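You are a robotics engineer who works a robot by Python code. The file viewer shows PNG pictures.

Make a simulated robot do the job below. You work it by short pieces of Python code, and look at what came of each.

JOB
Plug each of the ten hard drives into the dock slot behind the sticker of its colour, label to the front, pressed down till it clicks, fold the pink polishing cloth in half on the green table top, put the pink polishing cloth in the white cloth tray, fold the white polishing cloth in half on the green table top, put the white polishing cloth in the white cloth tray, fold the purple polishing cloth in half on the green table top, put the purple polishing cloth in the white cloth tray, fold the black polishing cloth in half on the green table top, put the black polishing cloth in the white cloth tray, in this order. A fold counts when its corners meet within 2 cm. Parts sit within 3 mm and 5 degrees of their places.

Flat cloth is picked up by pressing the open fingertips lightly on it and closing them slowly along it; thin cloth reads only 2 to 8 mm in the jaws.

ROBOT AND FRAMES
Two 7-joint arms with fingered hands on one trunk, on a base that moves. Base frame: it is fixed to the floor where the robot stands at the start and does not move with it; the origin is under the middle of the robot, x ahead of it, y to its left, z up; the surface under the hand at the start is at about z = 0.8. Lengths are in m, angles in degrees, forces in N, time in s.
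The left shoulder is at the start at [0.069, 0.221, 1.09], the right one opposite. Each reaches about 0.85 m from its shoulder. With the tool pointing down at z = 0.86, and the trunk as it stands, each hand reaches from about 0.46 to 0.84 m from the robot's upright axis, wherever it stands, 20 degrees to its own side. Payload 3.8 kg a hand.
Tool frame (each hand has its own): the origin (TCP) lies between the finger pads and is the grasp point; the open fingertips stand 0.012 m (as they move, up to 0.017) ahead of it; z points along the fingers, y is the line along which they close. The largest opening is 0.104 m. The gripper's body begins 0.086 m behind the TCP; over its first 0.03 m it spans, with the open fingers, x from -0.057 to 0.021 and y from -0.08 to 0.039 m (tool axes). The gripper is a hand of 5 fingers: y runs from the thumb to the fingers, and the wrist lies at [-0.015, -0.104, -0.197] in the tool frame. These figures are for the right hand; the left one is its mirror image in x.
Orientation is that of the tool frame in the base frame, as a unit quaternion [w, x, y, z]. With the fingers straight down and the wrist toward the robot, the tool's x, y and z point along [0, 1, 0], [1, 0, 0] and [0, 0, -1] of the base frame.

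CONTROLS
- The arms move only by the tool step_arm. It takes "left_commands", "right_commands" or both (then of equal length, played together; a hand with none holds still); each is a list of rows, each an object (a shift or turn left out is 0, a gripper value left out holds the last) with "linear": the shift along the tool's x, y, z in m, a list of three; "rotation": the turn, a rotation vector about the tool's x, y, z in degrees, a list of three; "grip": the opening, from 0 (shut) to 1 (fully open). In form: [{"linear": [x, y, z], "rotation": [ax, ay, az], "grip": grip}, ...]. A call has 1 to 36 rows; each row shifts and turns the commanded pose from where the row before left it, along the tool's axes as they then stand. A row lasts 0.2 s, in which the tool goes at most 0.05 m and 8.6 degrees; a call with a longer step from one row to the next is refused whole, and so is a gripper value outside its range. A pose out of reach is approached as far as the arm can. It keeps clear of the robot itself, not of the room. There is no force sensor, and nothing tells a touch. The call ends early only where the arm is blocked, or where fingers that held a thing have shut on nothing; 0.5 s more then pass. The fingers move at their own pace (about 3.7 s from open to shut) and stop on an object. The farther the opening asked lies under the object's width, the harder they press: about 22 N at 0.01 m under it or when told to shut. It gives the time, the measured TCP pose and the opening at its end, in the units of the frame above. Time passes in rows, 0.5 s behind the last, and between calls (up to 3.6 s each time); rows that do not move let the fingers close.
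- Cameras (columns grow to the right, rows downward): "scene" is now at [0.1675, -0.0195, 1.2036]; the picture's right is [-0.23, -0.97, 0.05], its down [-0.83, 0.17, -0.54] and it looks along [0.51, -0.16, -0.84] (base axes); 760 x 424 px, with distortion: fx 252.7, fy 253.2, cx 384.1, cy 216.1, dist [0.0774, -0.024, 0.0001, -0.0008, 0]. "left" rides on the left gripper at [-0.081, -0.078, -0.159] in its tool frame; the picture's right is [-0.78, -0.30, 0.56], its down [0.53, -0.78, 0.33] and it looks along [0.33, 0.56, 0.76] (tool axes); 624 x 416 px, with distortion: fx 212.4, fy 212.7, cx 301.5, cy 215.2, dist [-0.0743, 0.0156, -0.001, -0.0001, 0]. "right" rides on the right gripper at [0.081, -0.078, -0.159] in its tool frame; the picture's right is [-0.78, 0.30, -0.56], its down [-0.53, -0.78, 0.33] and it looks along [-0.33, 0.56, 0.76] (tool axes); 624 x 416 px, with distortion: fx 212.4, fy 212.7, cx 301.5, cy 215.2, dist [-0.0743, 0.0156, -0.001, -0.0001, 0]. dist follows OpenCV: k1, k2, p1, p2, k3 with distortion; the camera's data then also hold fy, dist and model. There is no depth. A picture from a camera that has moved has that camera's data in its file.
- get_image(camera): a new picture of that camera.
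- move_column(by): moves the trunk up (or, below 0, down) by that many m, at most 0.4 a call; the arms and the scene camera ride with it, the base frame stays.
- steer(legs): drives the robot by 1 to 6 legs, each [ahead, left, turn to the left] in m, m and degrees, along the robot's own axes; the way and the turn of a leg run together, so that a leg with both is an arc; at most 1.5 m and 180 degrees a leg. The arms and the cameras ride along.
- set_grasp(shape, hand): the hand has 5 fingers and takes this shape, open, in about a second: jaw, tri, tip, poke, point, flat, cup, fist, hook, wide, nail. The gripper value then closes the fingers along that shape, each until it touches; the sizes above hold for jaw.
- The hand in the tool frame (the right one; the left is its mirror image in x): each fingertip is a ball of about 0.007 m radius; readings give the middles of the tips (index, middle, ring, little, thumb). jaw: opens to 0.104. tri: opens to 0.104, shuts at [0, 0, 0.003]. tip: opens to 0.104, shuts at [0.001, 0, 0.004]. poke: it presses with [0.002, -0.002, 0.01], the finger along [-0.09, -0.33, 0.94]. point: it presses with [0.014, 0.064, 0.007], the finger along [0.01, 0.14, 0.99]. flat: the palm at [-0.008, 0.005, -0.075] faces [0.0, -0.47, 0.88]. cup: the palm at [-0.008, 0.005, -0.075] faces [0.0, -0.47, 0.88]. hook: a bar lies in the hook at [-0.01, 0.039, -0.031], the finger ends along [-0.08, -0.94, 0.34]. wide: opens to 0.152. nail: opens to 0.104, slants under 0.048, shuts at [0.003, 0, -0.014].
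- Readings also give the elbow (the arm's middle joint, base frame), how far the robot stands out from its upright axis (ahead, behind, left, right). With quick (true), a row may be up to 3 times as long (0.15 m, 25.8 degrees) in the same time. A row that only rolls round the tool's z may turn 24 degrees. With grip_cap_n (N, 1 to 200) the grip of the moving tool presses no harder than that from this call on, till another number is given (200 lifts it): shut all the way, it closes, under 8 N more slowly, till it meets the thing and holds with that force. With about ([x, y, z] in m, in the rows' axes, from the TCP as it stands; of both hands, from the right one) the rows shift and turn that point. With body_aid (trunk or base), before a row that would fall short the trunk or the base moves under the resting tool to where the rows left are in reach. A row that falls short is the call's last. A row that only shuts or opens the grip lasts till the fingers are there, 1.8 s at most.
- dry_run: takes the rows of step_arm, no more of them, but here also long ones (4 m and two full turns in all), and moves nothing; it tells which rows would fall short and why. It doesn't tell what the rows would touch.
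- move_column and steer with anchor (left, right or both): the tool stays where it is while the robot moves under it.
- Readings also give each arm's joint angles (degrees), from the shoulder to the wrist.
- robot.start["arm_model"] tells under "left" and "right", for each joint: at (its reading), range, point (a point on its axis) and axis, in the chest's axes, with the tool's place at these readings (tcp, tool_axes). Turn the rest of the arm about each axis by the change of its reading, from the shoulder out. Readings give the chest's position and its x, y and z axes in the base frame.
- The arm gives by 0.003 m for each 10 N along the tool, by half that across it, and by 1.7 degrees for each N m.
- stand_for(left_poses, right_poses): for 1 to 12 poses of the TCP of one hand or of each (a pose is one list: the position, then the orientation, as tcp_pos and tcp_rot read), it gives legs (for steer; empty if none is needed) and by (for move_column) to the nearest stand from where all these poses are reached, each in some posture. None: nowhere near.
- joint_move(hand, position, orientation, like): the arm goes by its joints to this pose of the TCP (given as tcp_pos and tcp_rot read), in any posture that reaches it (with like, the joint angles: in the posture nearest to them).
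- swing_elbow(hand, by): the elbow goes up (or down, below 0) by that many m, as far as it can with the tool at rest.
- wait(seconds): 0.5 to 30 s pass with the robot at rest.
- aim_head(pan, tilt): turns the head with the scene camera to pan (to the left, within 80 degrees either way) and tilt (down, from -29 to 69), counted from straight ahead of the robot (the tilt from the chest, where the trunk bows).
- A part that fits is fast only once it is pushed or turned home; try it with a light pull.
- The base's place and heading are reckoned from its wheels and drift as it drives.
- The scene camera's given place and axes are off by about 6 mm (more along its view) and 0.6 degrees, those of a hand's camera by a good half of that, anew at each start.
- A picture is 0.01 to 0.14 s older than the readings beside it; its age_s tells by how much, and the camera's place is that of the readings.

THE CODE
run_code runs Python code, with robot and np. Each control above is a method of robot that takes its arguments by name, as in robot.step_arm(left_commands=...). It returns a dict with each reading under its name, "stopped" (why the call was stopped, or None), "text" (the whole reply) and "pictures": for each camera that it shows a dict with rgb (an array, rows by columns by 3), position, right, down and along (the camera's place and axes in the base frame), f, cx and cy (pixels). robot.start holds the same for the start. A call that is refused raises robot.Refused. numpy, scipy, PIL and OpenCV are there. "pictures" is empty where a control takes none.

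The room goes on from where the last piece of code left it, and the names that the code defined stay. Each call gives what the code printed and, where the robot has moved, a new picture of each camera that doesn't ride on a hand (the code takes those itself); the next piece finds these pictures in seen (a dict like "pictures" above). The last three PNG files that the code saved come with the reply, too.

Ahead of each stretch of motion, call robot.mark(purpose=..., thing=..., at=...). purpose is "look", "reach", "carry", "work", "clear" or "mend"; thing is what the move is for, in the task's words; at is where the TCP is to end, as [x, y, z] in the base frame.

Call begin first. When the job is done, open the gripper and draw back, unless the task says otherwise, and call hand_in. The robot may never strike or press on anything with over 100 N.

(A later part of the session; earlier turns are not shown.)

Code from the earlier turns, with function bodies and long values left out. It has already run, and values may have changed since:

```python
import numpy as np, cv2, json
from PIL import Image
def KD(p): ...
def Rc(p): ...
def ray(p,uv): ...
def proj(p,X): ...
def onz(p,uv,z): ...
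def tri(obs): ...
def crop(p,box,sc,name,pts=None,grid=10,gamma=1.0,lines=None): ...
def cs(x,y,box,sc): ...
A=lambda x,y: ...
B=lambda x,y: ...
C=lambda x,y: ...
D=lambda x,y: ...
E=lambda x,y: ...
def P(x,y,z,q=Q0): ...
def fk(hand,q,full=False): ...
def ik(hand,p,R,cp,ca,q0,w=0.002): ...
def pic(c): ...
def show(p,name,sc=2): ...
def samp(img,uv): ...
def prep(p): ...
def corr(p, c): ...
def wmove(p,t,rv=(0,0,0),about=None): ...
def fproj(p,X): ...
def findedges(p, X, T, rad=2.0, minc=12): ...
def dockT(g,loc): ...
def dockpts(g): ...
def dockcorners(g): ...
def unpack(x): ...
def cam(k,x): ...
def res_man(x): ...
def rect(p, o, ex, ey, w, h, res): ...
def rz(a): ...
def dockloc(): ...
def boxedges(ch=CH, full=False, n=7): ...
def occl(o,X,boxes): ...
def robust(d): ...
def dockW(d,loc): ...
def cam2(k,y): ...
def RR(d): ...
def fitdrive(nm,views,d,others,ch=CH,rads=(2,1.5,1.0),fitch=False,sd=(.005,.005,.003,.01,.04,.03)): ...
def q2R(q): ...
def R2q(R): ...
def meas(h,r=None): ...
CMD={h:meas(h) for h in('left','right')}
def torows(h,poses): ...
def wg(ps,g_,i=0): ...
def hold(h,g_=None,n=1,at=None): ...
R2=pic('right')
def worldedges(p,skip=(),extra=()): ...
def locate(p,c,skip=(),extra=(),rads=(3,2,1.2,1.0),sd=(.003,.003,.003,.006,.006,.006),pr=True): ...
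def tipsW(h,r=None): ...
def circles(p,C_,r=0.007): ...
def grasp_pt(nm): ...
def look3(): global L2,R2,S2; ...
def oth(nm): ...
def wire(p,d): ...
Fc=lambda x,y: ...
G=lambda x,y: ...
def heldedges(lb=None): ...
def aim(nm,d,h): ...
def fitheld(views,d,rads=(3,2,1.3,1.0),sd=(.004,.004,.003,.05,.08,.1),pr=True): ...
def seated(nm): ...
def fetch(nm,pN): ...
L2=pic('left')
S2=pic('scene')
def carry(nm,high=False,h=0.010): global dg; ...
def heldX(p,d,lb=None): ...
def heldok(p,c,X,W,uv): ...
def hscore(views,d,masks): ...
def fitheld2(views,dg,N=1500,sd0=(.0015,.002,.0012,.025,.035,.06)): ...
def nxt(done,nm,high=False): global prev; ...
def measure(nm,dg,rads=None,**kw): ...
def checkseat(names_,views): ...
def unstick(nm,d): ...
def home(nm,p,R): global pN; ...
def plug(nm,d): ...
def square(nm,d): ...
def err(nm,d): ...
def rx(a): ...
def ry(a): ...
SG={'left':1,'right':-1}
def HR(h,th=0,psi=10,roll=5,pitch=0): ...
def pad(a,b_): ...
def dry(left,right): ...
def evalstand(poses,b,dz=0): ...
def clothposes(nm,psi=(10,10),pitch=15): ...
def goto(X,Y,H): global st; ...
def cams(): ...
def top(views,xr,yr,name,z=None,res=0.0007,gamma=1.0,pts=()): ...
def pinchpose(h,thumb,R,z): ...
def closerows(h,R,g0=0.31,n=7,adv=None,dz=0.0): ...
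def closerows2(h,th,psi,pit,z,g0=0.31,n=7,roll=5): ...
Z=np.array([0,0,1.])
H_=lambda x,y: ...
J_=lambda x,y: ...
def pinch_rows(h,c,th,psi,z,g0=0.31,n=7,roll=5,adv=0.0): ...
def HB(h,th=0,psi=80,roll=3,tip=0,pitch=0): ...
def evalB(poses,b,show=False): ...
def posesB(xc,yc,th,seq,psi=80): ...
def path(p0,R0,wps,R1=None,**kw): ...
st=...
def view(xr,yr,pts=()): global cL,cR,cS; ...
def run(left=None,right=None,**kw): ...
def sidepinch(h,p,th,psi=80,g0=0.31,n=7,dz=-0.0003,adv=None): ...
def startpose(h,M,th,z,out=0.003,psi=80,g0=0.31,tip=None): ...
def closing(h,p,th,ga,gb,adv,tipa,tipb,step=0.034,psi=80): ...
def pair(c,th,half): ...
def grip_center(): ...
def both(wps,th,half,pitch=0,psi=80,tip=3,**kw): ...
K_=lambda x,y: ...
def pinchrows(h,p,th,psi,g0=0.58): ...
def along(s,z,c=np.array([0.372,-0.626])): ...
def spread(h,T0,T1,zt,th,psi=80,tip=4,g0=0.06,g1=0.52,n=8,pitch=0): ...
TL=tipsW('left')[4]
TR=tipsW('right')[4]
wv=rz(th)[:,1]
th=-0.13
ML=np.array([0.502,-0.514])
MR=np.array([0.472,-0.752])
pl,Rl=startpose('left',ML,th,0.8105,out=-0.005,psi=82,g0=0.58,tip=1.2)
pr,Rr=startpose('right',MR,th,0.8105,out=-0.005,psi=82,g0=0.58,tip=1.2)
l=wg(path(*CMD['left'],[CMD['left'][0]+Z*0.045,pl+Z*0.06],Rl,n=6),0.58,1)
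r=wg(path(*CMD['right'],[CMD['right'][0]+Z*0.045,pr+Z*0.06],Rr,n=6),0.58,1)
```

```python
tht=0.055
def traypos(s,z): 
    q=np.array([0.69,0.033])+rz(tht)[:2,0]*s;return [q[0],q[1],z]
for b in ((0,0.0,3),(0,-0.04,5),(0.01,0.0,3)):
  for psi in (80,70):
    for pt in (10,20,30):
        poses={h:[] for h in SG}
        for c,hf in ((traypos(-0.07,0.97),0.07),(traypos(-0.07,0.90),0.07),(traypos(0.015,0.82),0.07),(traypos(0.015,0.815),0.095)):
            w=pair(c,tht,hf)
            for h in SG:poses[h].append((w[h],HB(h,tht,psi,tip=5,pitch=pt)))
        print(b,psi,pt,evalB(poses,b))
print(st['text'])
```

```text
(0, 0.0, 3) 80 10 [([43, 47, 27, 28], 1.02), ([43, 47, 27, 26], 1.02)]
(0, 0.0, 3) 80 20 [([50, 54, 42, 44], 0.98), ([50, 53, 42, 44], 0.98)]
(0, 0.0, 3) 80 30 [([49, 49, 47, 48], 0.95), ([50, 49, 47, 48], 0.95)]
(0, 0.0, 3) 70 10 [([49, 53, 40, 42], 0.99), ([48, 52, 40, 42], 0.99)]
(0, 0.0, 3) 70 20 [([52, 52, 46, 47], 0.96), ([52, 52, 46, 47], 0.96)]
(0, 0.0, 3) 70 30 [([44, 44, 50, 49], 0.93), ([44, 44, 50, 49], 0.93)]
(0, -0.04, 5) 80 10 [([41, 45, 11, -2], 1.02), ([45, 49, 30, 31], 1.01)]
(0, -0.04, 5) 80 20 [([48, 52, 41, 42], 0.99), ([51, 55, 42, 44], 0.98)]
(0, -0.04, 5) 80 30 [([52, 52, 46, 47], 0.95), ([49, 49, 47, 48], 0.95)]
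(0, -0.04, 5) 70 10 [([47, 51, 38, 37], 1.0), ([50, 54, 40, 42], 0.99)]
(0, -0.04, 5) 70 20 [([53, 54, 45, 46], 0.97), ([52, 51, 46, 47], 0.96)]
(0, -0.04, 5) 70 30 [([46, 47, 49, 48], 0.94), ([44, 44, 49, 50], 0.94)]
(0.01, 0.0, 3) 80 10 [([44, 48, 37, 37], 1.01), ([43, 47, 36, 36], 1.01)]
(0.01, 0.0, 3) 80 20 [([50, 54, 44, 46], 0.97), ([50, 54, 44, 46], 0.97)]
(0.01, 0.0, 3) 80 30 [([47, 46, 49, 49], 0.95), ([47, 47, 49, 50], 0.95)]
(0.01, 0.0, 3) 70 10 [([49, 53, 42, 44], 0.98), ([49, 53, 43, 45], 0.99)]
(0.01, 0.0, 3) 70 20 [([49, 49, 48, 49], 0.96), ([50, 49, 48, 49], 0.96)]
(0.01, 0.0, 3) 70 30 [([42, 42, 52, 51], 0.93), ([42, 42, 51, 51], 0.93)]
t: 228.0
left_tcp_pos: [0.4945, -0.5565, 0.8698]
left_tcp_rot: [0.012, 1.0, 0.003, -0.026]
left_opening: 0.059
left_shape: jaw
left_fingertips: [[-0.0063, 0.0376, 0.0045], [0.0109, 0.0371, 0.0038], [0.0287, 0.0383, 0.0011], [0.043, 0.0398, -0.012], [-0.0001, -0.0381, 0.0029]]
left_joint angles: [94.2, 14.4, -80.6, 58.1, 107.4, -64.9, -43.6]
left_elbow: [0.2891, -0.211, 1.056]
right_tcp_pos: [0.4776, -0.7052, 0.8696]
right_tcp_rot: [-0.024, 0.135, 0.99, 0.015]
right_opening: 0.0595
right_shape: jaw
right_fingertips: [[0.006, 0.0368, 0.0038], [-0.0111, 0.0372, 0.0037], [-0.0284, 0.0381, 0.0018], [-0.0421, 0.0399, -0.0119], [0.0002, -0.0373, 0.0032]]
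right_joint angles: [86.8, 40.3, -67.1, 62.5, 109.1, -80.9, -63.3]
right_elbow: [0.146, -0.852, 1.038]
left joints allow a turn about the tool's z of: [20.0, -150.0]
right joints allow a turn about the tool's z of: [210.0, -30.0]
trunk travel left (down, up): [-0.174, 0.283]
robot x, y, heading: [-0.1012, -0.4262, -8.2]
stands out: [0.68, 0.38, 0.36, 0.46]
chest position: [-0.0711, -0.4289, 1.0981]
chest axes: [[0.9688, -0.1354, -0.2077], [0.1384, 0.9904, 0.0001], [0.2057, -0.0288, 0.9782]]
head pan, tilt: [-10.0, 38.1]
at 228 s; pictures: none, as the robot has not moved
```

```python
ML=np.array([0.494,-0.5105]);MR=np.array([0.460,-0.7525])
pl,Rl=startpose('left',ML,th,0.8102,out=-0.004,psi=82,g0=0.58,tip=1.2)
pr,Rr=startpose('right',MR,th,0.8096,out=-0.004,psi=82,g0=0.58,tip=1.2)
robot.mark(purpose='reach',thing='pink polishing cloth',at=pl.tolist())
l=path(*CMD['left'],[pl+Z*0.03,pl+Z*0.002],Rl,n=5);r=path(*CMD['right'],[pr+Z*0.03,pr+Z*0.002],Rr,n=5)
run(l+pinchrows('left',pl,th,82),r+pinchrows('right',pr,th,82))
print(tipsW('left').round(4),tipsW('right').round(4))
view((0.34,0.60),(-0.80,-0.46))
```

```text
left t 233.3 at [ 0.4861 -0.561   0.8105] meas-cmd mm [-0.  -1.7  0.3] deg [-0.   0.2 -0.1] open 0.0104 q [88.2, 15.4, -82.0, 59.3, 107.6, -58.0, -47.1]
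right t 233.3 at [ 0.4678 -0.6982  0.8091] meas-cmd mm [ 1.6  2.3 -0.5] deg [ 0.2  0.1 -0.1] open 0.009 q [80.1, 41.8, -68.0, 64.1, 111.5, -74.2, -68.1]
[[ 0.4795 -0.5754  0.8082]
 [ 0.4968 -0.574   0.8073]
 [ 0.5141 -0.5705  0.8093]
 [ 0.5296 -0.5701  0.821 ]
 [ 0.4844 -0.5593  0.8109]] [[ 0.4656 -0.6828  0.8066]
 [ 0.4807 -0.6906  0.8065]
 [ 0.4966 -0.698   0.8079]
 [ 0.5117 -0.701   0.8207]
 [ 0.4658 -0.6969  0.8102]]
at 233 s; pictures: scene, a.png, b.png, c.png
```

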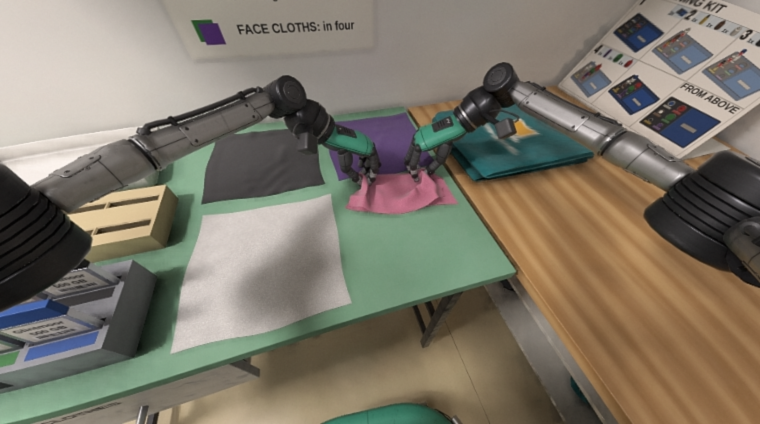

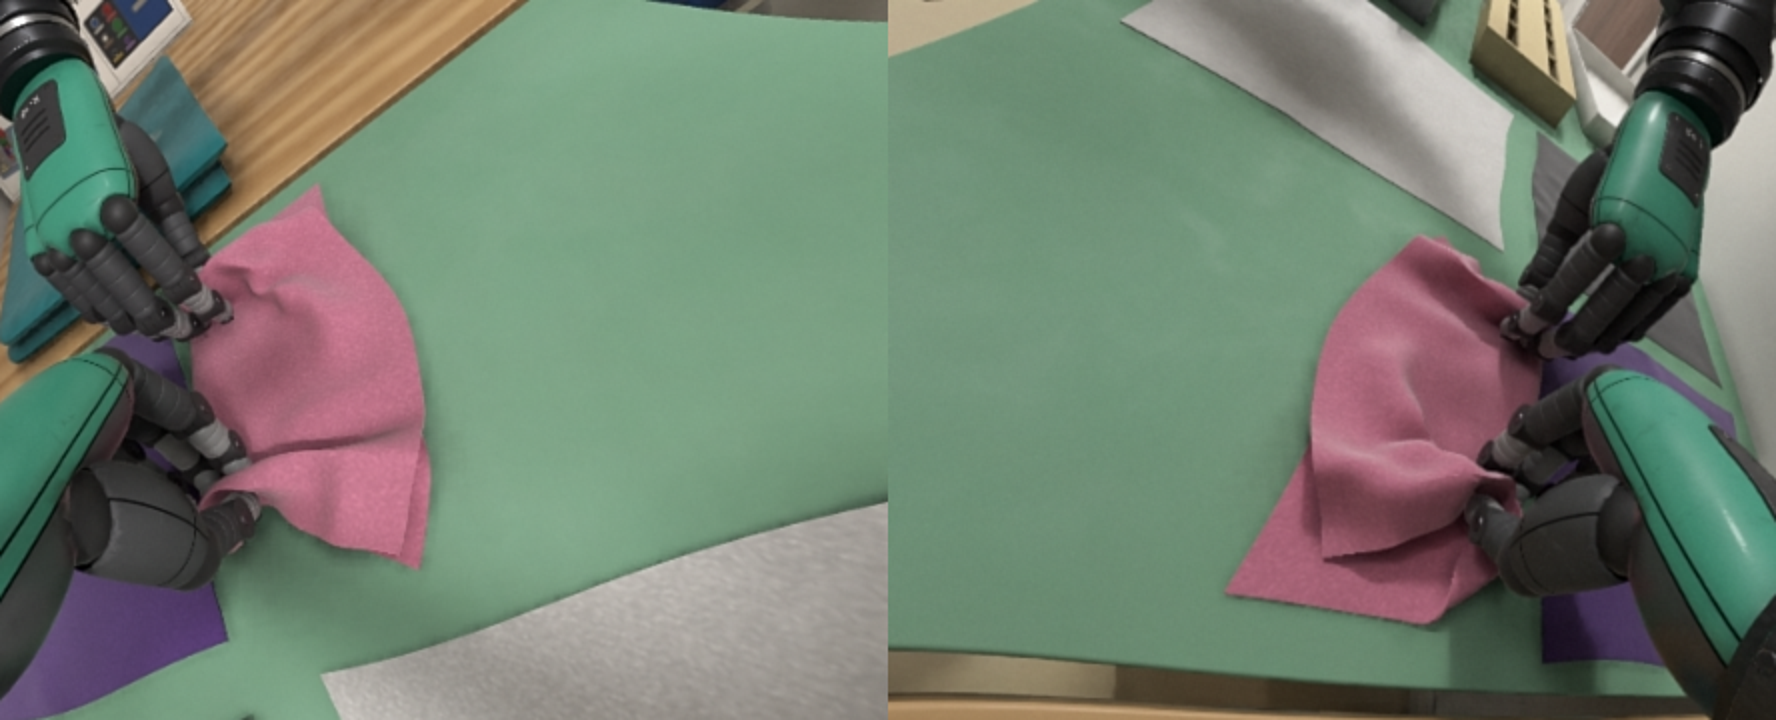

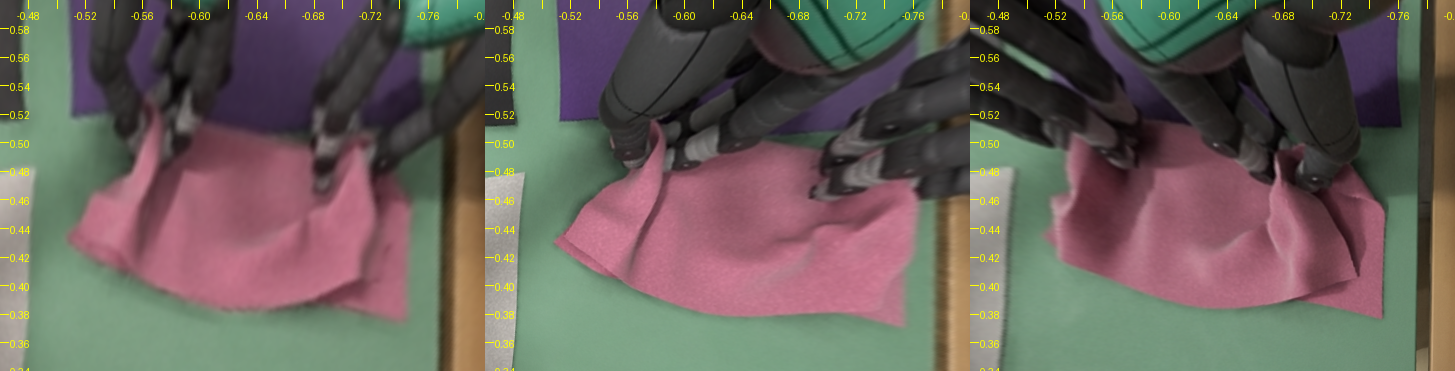

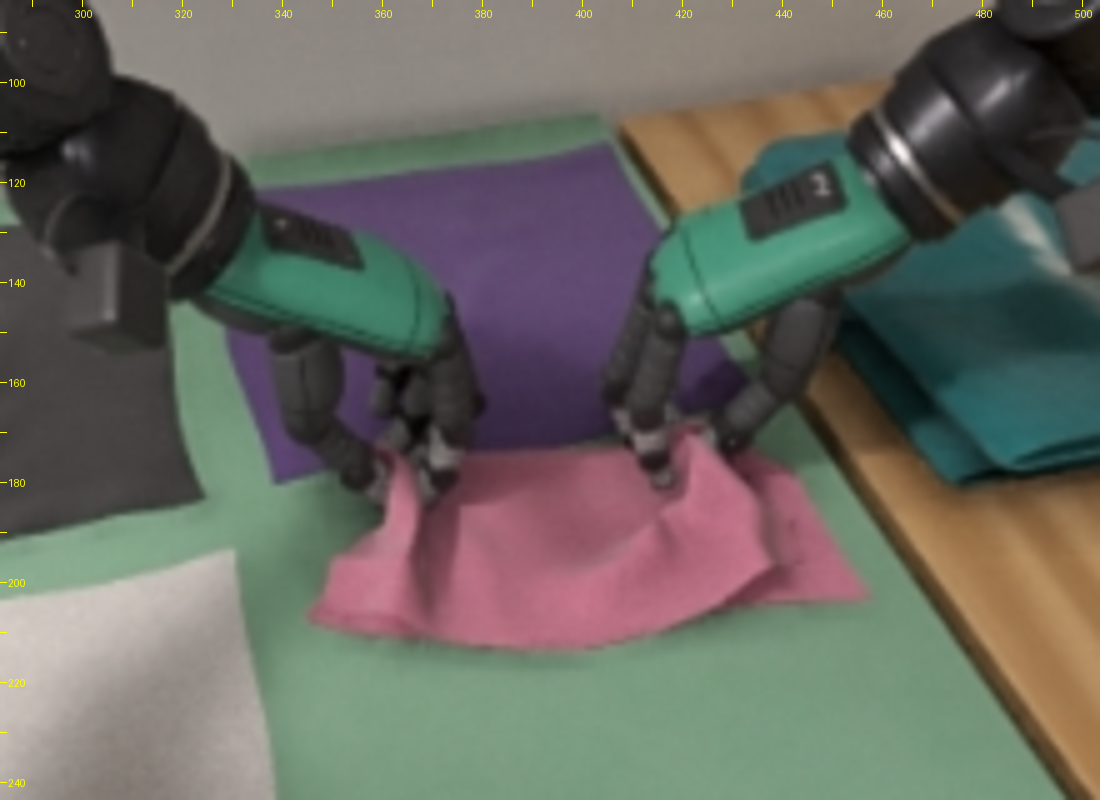

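```python
c0,half=grip_center();half-=0.003;print(c0,half)
th=np.radians(-8.2)
W=both([c0+[-0.005,0,0.04],c0+[-0.03,0.005,0.14],[0.50,-0.545,0.975]],th,half,pitch=10,psi=80,tip=4,v=0.16,a=0.4,rad=0.05)
robot.mark(purpose='carry',thing='pink polishing cloth',at=W['left'][-1][0].tolist())
if dry(W['left'],W['right']):
    run(**W)
    print([(k,v) for k,v in st.items() if 'elbow' in k])
    look3();cS,cL,cR=cams()
    Image.fromarray(np.hstack([L2['rgb'][:,120:],R2['rgb'][:,:504]])).resize((2016,832),Image.BICUBIC).save('a.png')
    c=fproj(cS,np.array([[0.48,-0.545,0.92]]))[0].astype(int);crop(cS,(c[0]-110,max(0,c[1]-80),c[0]+110,c[1]+80),5,'c.png')
```

```text
[ 0.47615438 -0.6299265   0.8099    ] 0.0682997632266157
every row is in reach
left t 235.8 at [ 0.5102 -0.4777  0.9739] meas-cmd mm [ 0.5 -0.3 -1.1] deg [-0.   0.3 -0.1] open 0.0077 q [101.3, 32.1, -77.0, 75.8, 108.6, -64.8, -42.5]
right t 235.8 at [ 0.4923 -0.612   0.9748] meas-cmd mm [ 2.   0.6 -0.2] deg [-0.1 -0.  -0.2] open 0.0085 q [94.2, 39.1, -66.0, 77.9, 105.0, -72.0, -46.7]
[('left_elbow', [0.276, -0.122, 1.094]), ('right_elbow', [0.1549, -0.8491, 1.0699])]
at 236 s; pictures: scene, c.png
```

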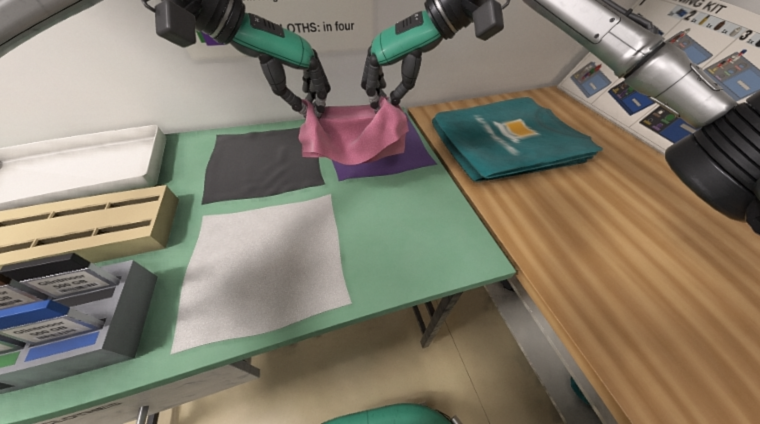

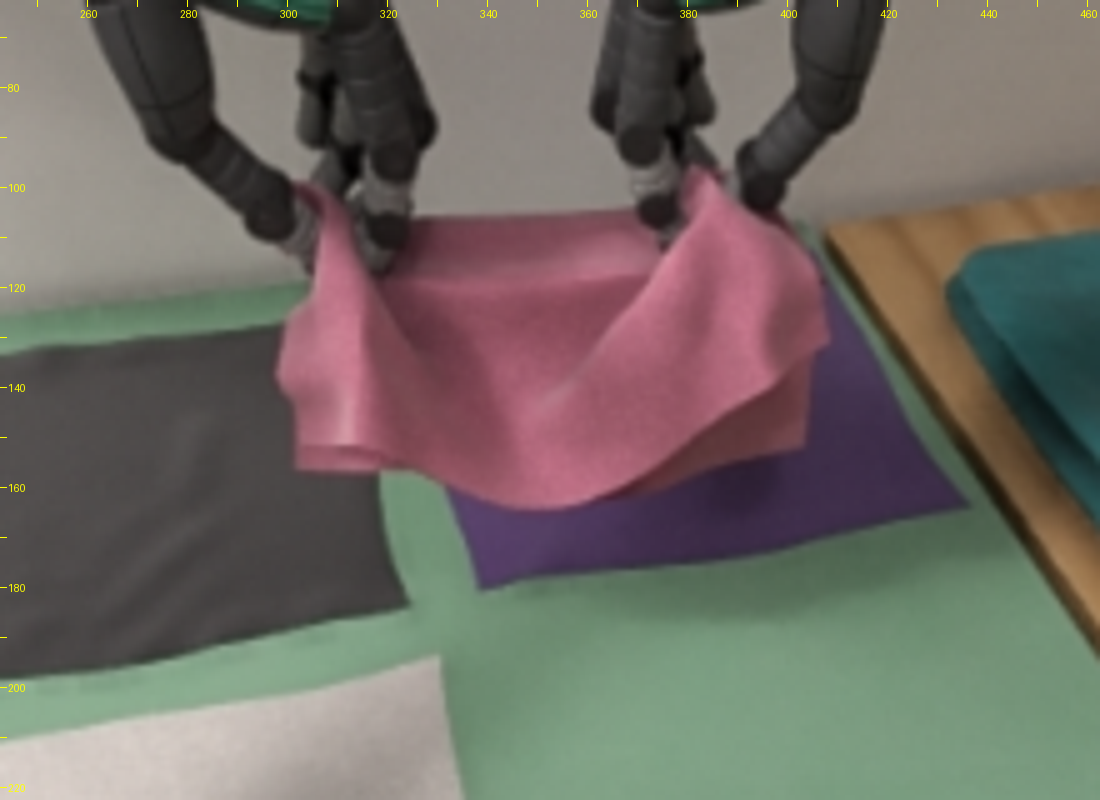

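View a.png

```text
The path a.png is not an absolute path, it should start with `/`. Maybe you meant /a.png?
```

```python
def hands(name='a.png'):
    Image.fromarray(np.hstack([L2['rgb'][:,180:],R2['rgb'][:,:444]])).resize((1776,832),Image.BICUBIC).save(name)
hands('d.png')
import os;print(os.getcwd())
```

```text
/workdir/runs/start0
at 236 s; pictures: d.png
```

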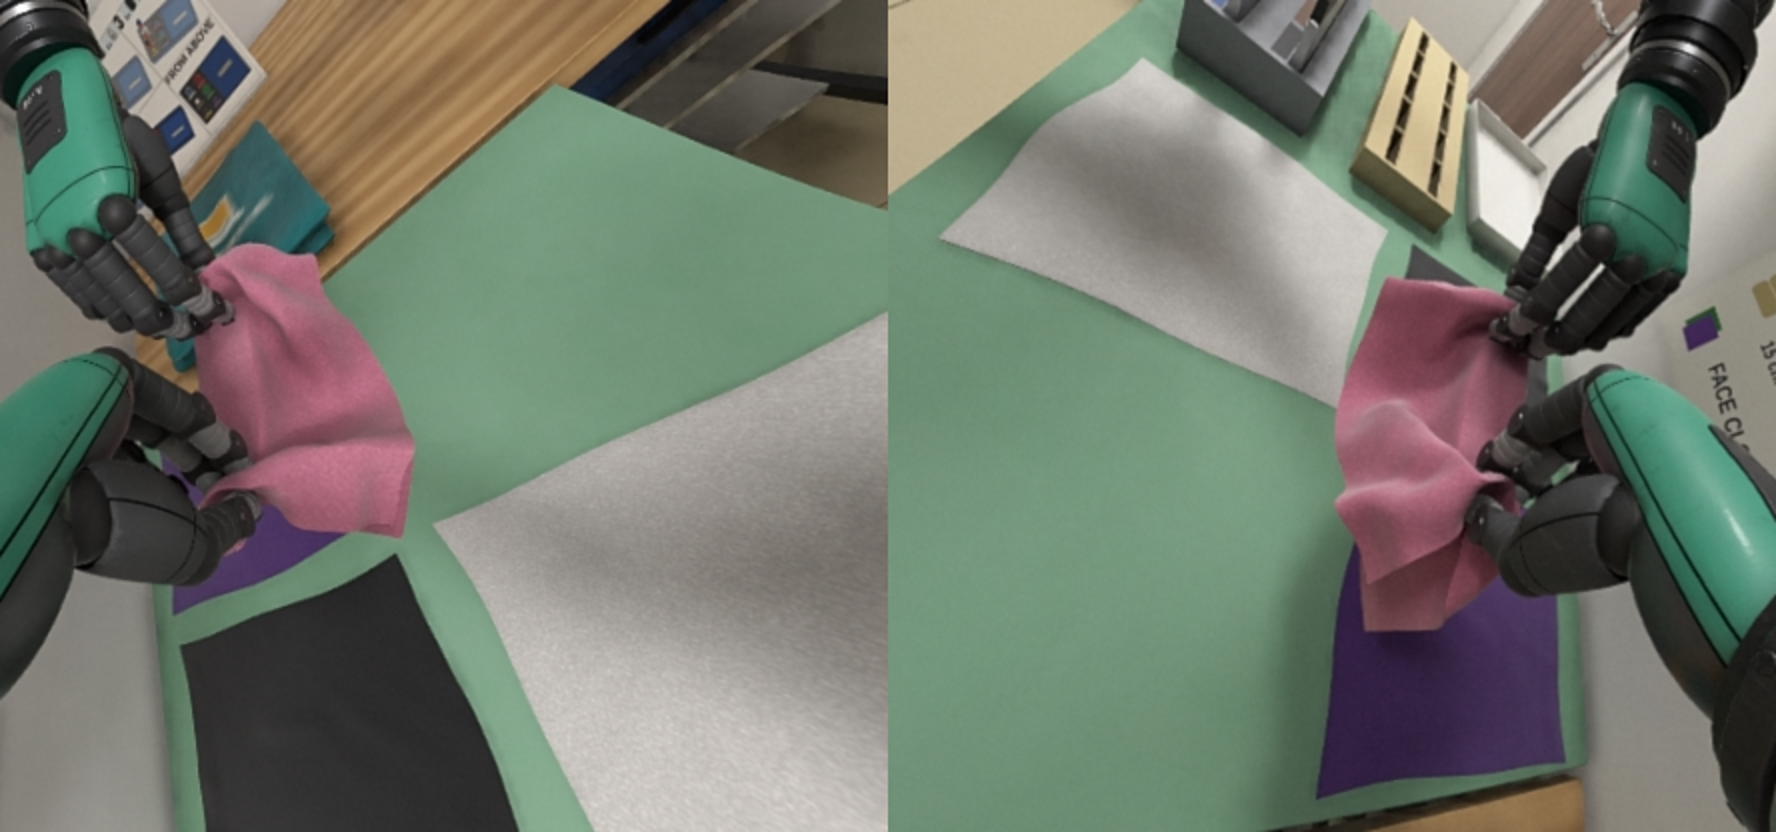

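```python
robot.mark(purpose='carry',thing='pink polishing cloth',at=[0.61,0.095,0.975])
goto(0.0,0.022,3.0)
print(CMD['left'][0],CMD['right'][0],[(k,v) for k,v in st.items() if 'elbow' in k])
look3();cS,cL,cR=cams();hands('a.png')
TRAY=np.array([[0.587,0.190,0.832],[0.607,-0.135,0.832],[0.789,-0.123,0.832],[0.770,0.202,0.832]])
top([cS,cL,cR],(0.52,0.84),(-0.18,0.25),'b.png',z=0.832,pts=TRAY)
```

```text
base [-0.0062, 0.0411, 3.8] None
[0.6039 0.1124 0.9738] [ 0.6136 -0.0221  0.9746] [('left_elbow', [0.301, 0.412, 1.0942]), ('right_elbow', [0.3318, -0.3242, 1.069])]
at 240 s; pictures: scene, a.png, b.png
```

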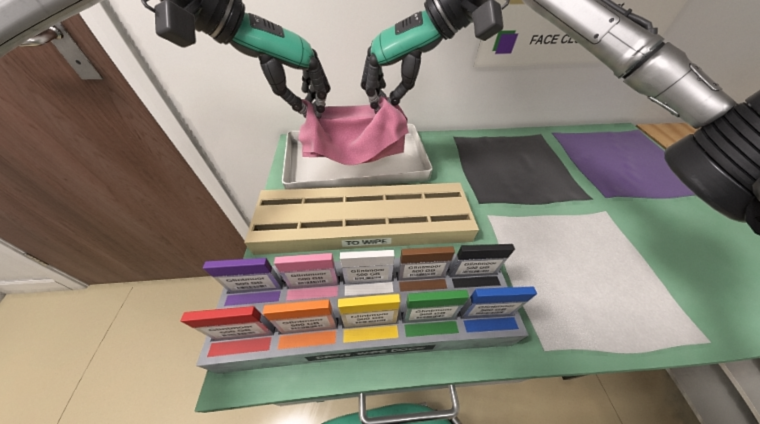

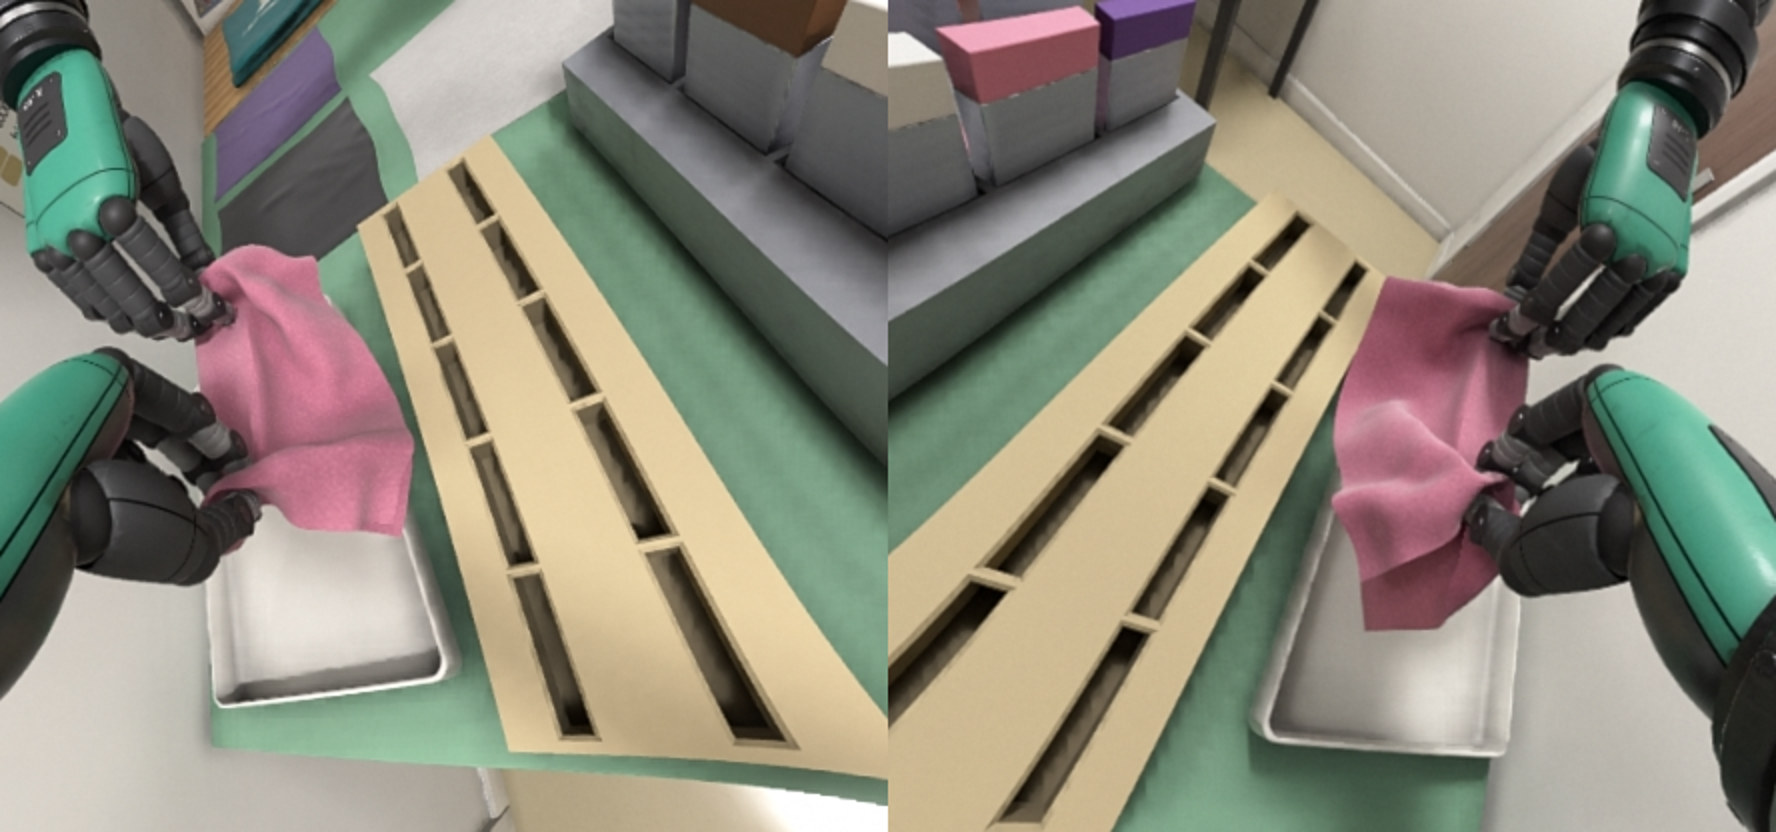

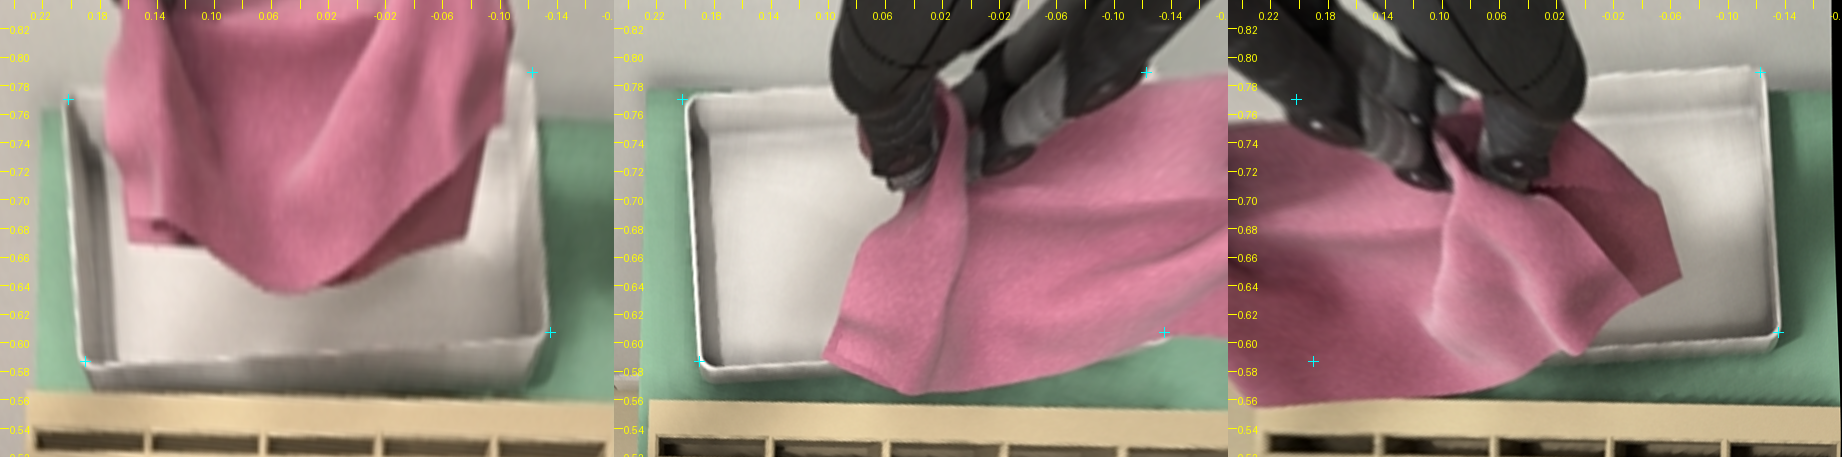

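```python
for n_,o in (('R bottom',[(cS,np.array([403,151.])),(cR,np.array([238.5,315]))]),('R top',[(cS,np.array([408,131.])),(cR,np.array([240,291.]))]),('L',[(cS,np.array([302,156.])),(cL,np.array([382,268.]))])):
    print(n_,tri(o))
print(grip_center())
crop(L2,(270,250,430,370),7,'a.png')
crop(R2,(170,240,330,390),7,'b.png')
print(cL['position'],cR['position'],cS['position'])
```

```text
R bottom (array([ 0.63343013, -0.06981891,  0.86173504]), [array([1.1, 0.6]), array([ 1.8, -1.7])])
R top (array([ 0.5882427 , -0.0640561 ,  0.94061526]), [array([0.4, 0.3]), array([ 0.9, -0.8])])
L (array([0.55339199, 0.1300227 , 0.92140599]), [array([ 0.2, -0.2]), array([0.4, 0.4])])
(array([0.60875, 0.04515, 0.9742 ]), np.float64(0.06742584815929274))
[0.48398111 0.17988134 1.10939783] [ 0.50536846 -0.10921293  1.11829408] [0.17353741 0.03154257 1.20768328]
at 240 s; pictures: a.png, b.png
```

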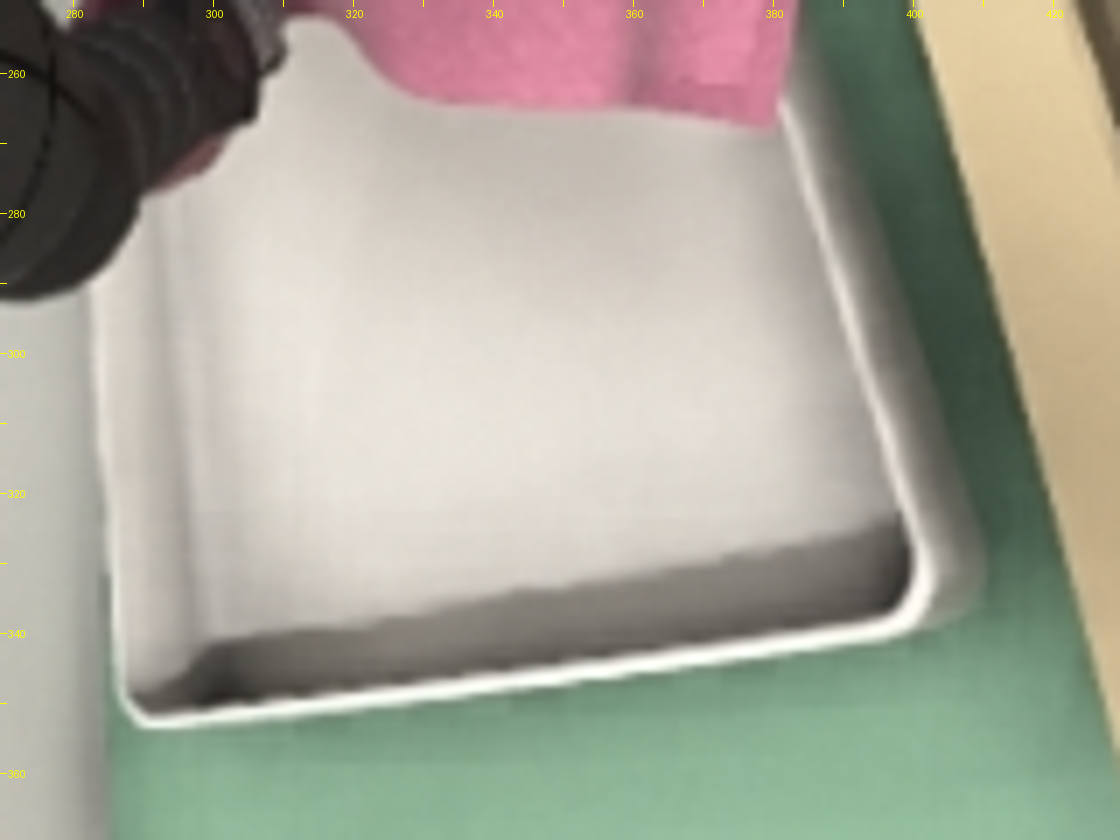

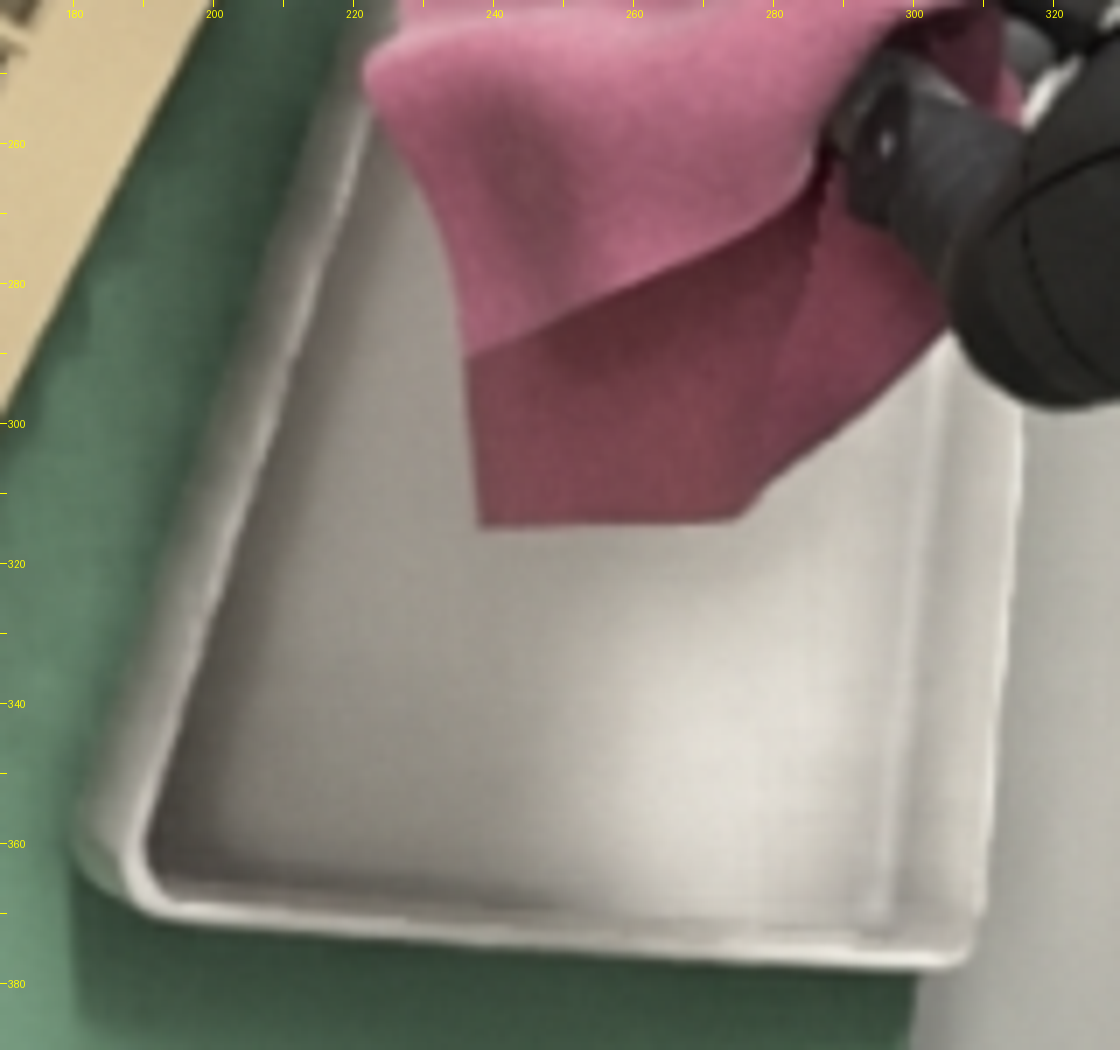

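```python
c0,half=grip_center();th=tht
W=both([traypos(-0.092,0.925),traypos(-0.03,0.868),traypos(0.018,0.835),traypos(0.032,0.828)],th,half,pitch=14,psi=80,tip=5,v=0.11,a=0.35,rad=0.025)
robot.mark(purpose='carry',thing='pink polishing cloth',at=W['left'][-1][0].tolist())
print(len(W['left']))
if dry(W['left'],W['right']):
    run(**W)
    print([(k,v) for k,v in st.items() if 'elbow' in k]);print(tipsW('left').round(4),tipsW('right').round(4))
    view((0.55,0.82),(-0.15,0.22))
```

```text
11
left hand would fall short: row 11 (row 11: the arm is stretched; short by 0.006 m and 0.0 degrees; the last pose is in reach with the trunk moved by -0.15 m; with body_aid the robot looks for a place from which the rows are in reach)
at 240 s; pictures: scene
```

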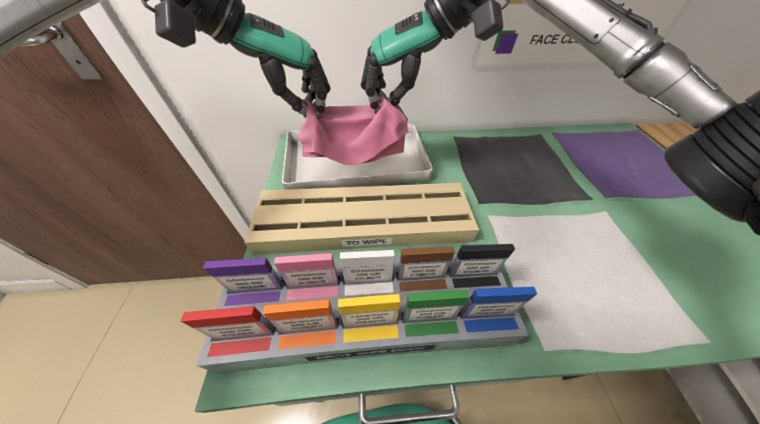

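```python
W=both([traypos(-0.092,0.925),traypos(-0.03,0.868),traypos(0.018,0.835),traypos(0.032,0.828)],th,half,pitch=20,psi=78,tip=5,v=0.11,a=0.35,rad=0.025)
ex=pair(traypos(0.032,0.812),th,half+0.025)
if dry(W['left']+[(ex['left'],W['left'][-1][1])],W['right']+[(ex['right'],W['right'][-1][1])]):
    run(**W)
    print([(k,v) for k,v in st.items() if 'elbow' in k]);print(tipsW('left').round(4),tipsW('right').round(4))
    view((0.55,0.82),(-0.15,0.22))
```

```text
every row is in reach
left t 242.8 at [0.7174 0.1017 0.8279] meas-cmd mm [-0.8 -0.4 -0.1] deg [ 0.   0.5 -0.3] open 0.0072 q [88.2, 10.6, -73.3, 36.2, 107.6, -52.8, -75.3]
right t 242.8 at [ 0.7251 -0.0335  0.8278] meas-cmd mm [-0.6 -0.9 -0.2] deg [0.1 0.1 0.1] open 0.0084 q [83.7, 23.6, -64.5, 44.2, 104.2, -58.0, -78.7]
[('left_elbow', [0.3309, 0.3079, 1.0289]), ('right_elbow', [0.3521, -0.252, 1.0148])]
[[0.7155 0.0862 0.8247]
 [0.731  0.0917 0.8296]
 [0.7452 0.1016 0.8366]
 [0.7557 0.1058 0.8526]
 [0.7155 0.102  0.8268]] [[ 0.7221 -0.0184  0.8246]
 [ 0.7372 -0.0256  0.8291]
 [ 0.7523 -0.0308  0.8366]
 [ 0.7638 -0.0326  0.8537]
 [ 0.7227 -0.0325  0.8281]]
at 243 s; pictures: scene, a.png, b.png, c.png
```

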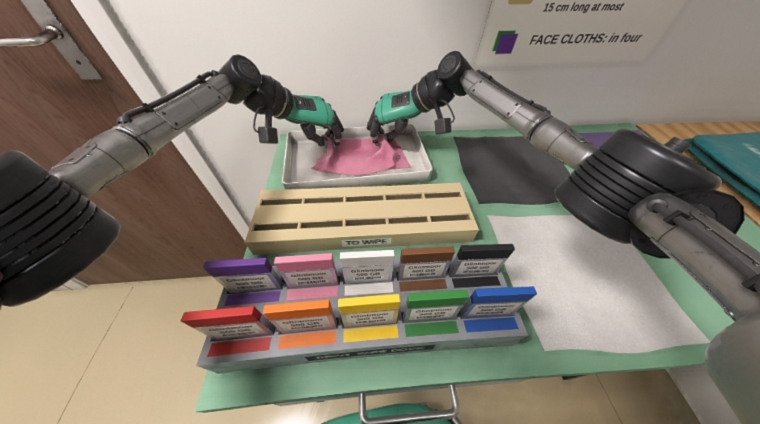

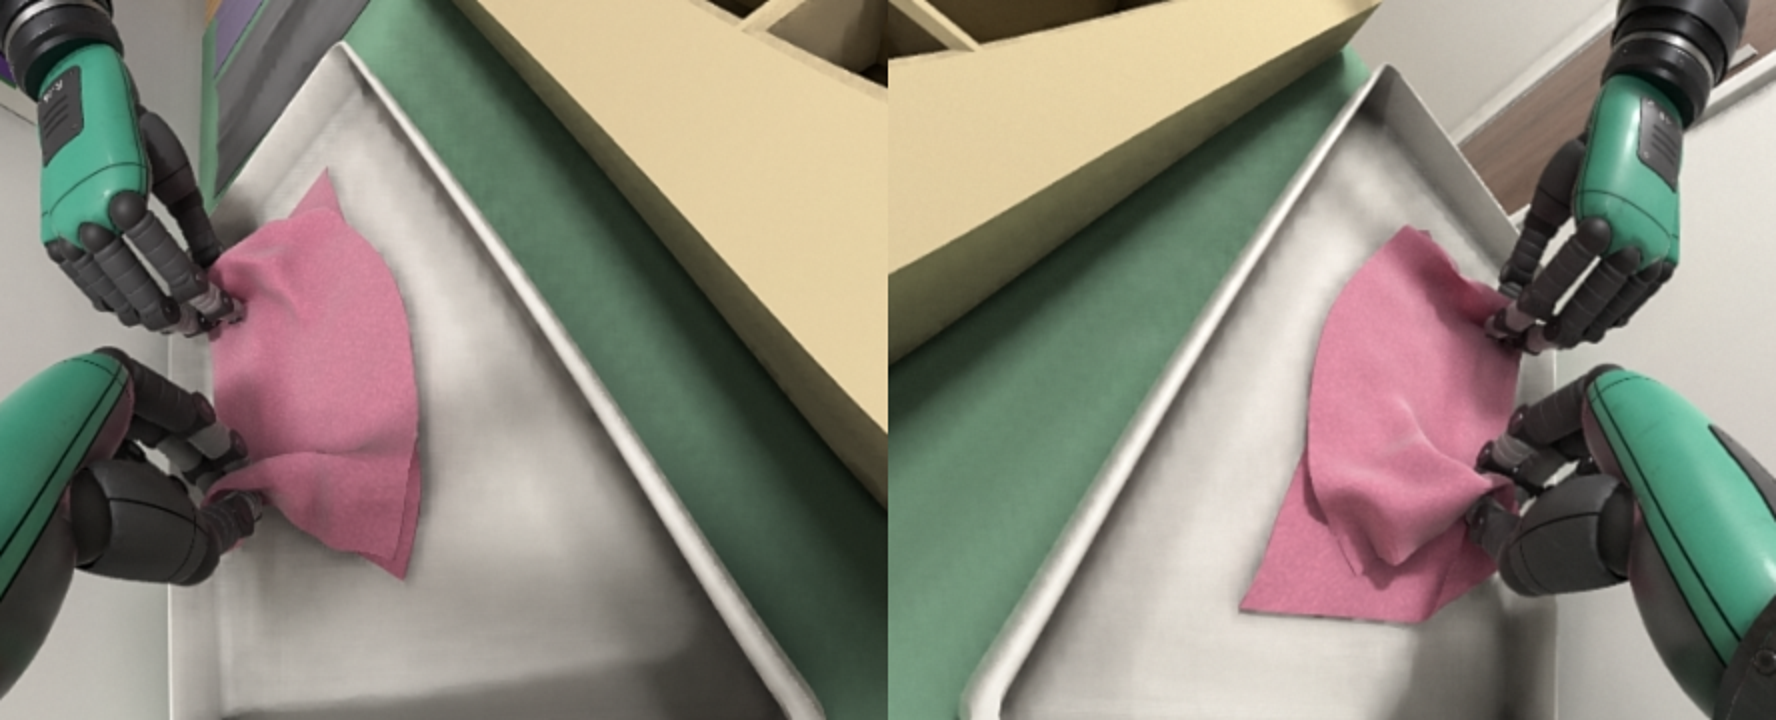

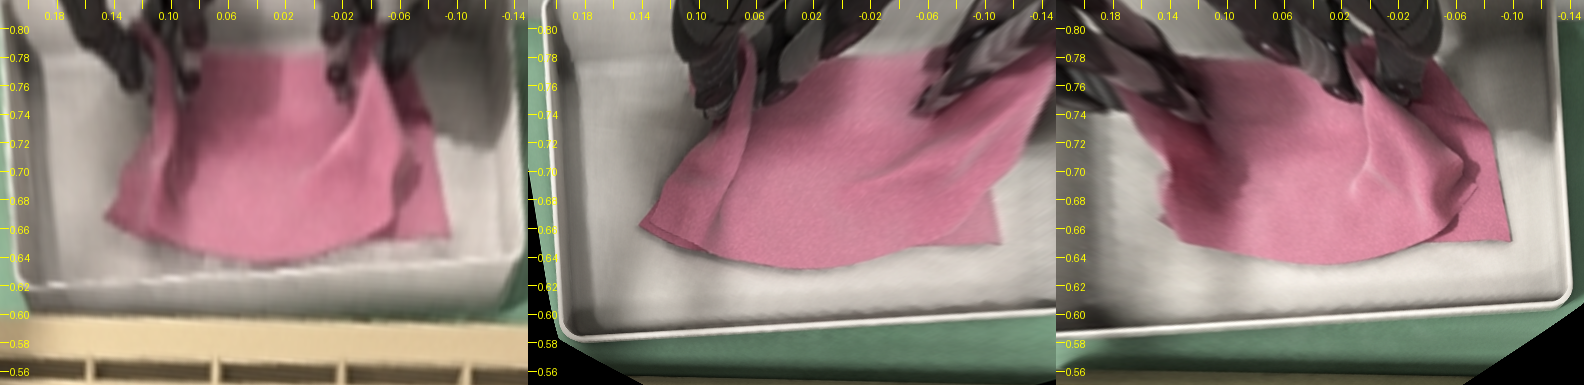

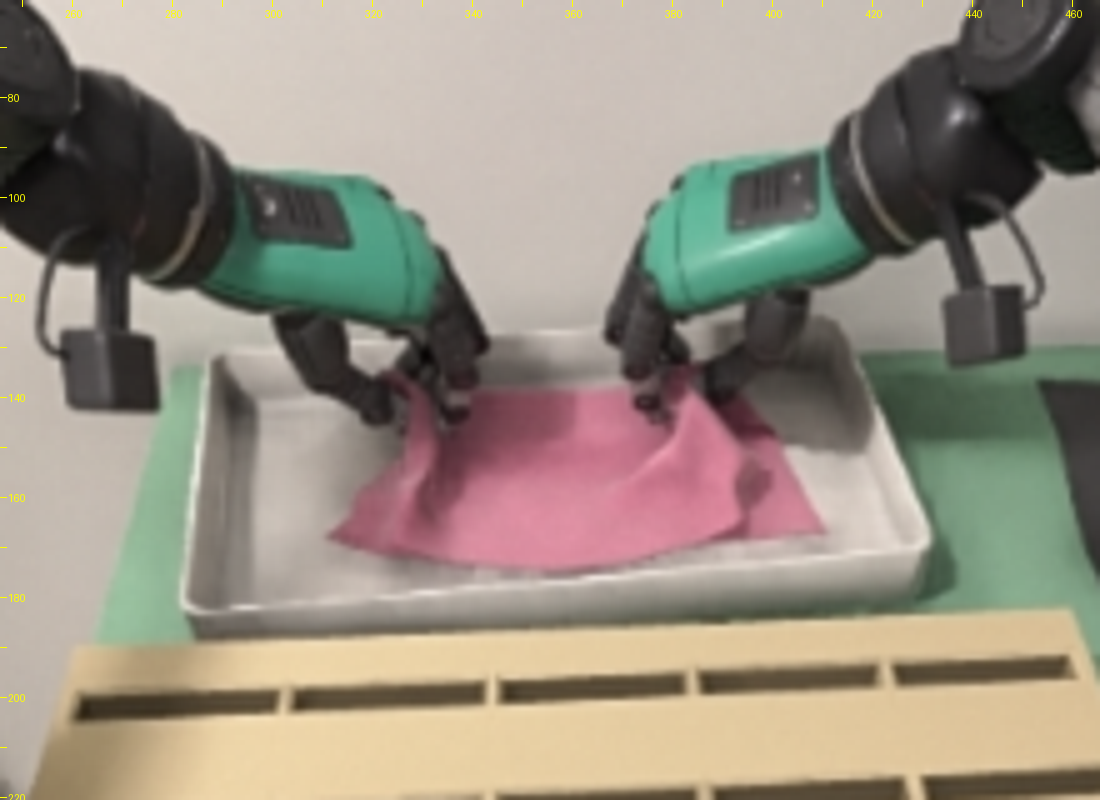

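```python
H_=lambda u,v:np.array([u/2+180-0.25,v/2-0.25]);J_=lambda u,v:np.array([(u-888)/2-0.25,v/2-0.25])
Sx=lambda u,v,x0=250,y0=61:np.array([x0+u/5-0.5,y0+v/5-0.5])
print(tri([(cL,H_(328,168)),(cR,J_(1239,609)),(cS,np.array([410.5,167.]))]))
print(tri([(cL,H_(404,579)),(cS,np.array([311,168.]))]))
crop(R2,(165,200,335,325),8,'a.png',gamma=0.9)
crop(L2,(275,70,385,170),9,'b.png',gamma=0.9)
crop(S2,(360,125,420,180),14,'c.png')
```

```text
(array([ 0.64727835, -0.09668412,  0.80500518]), [array([-1.3,  1.7]), array([-0.5, -5.4]), array([1.4, 0.1])])
(array([0.65579757, 0.14433856, 0.80902913]), [array([0.1, 0. ]), array([ 0., -0.])])
at 243 s; pictures: a.png, b.png, c.png
```

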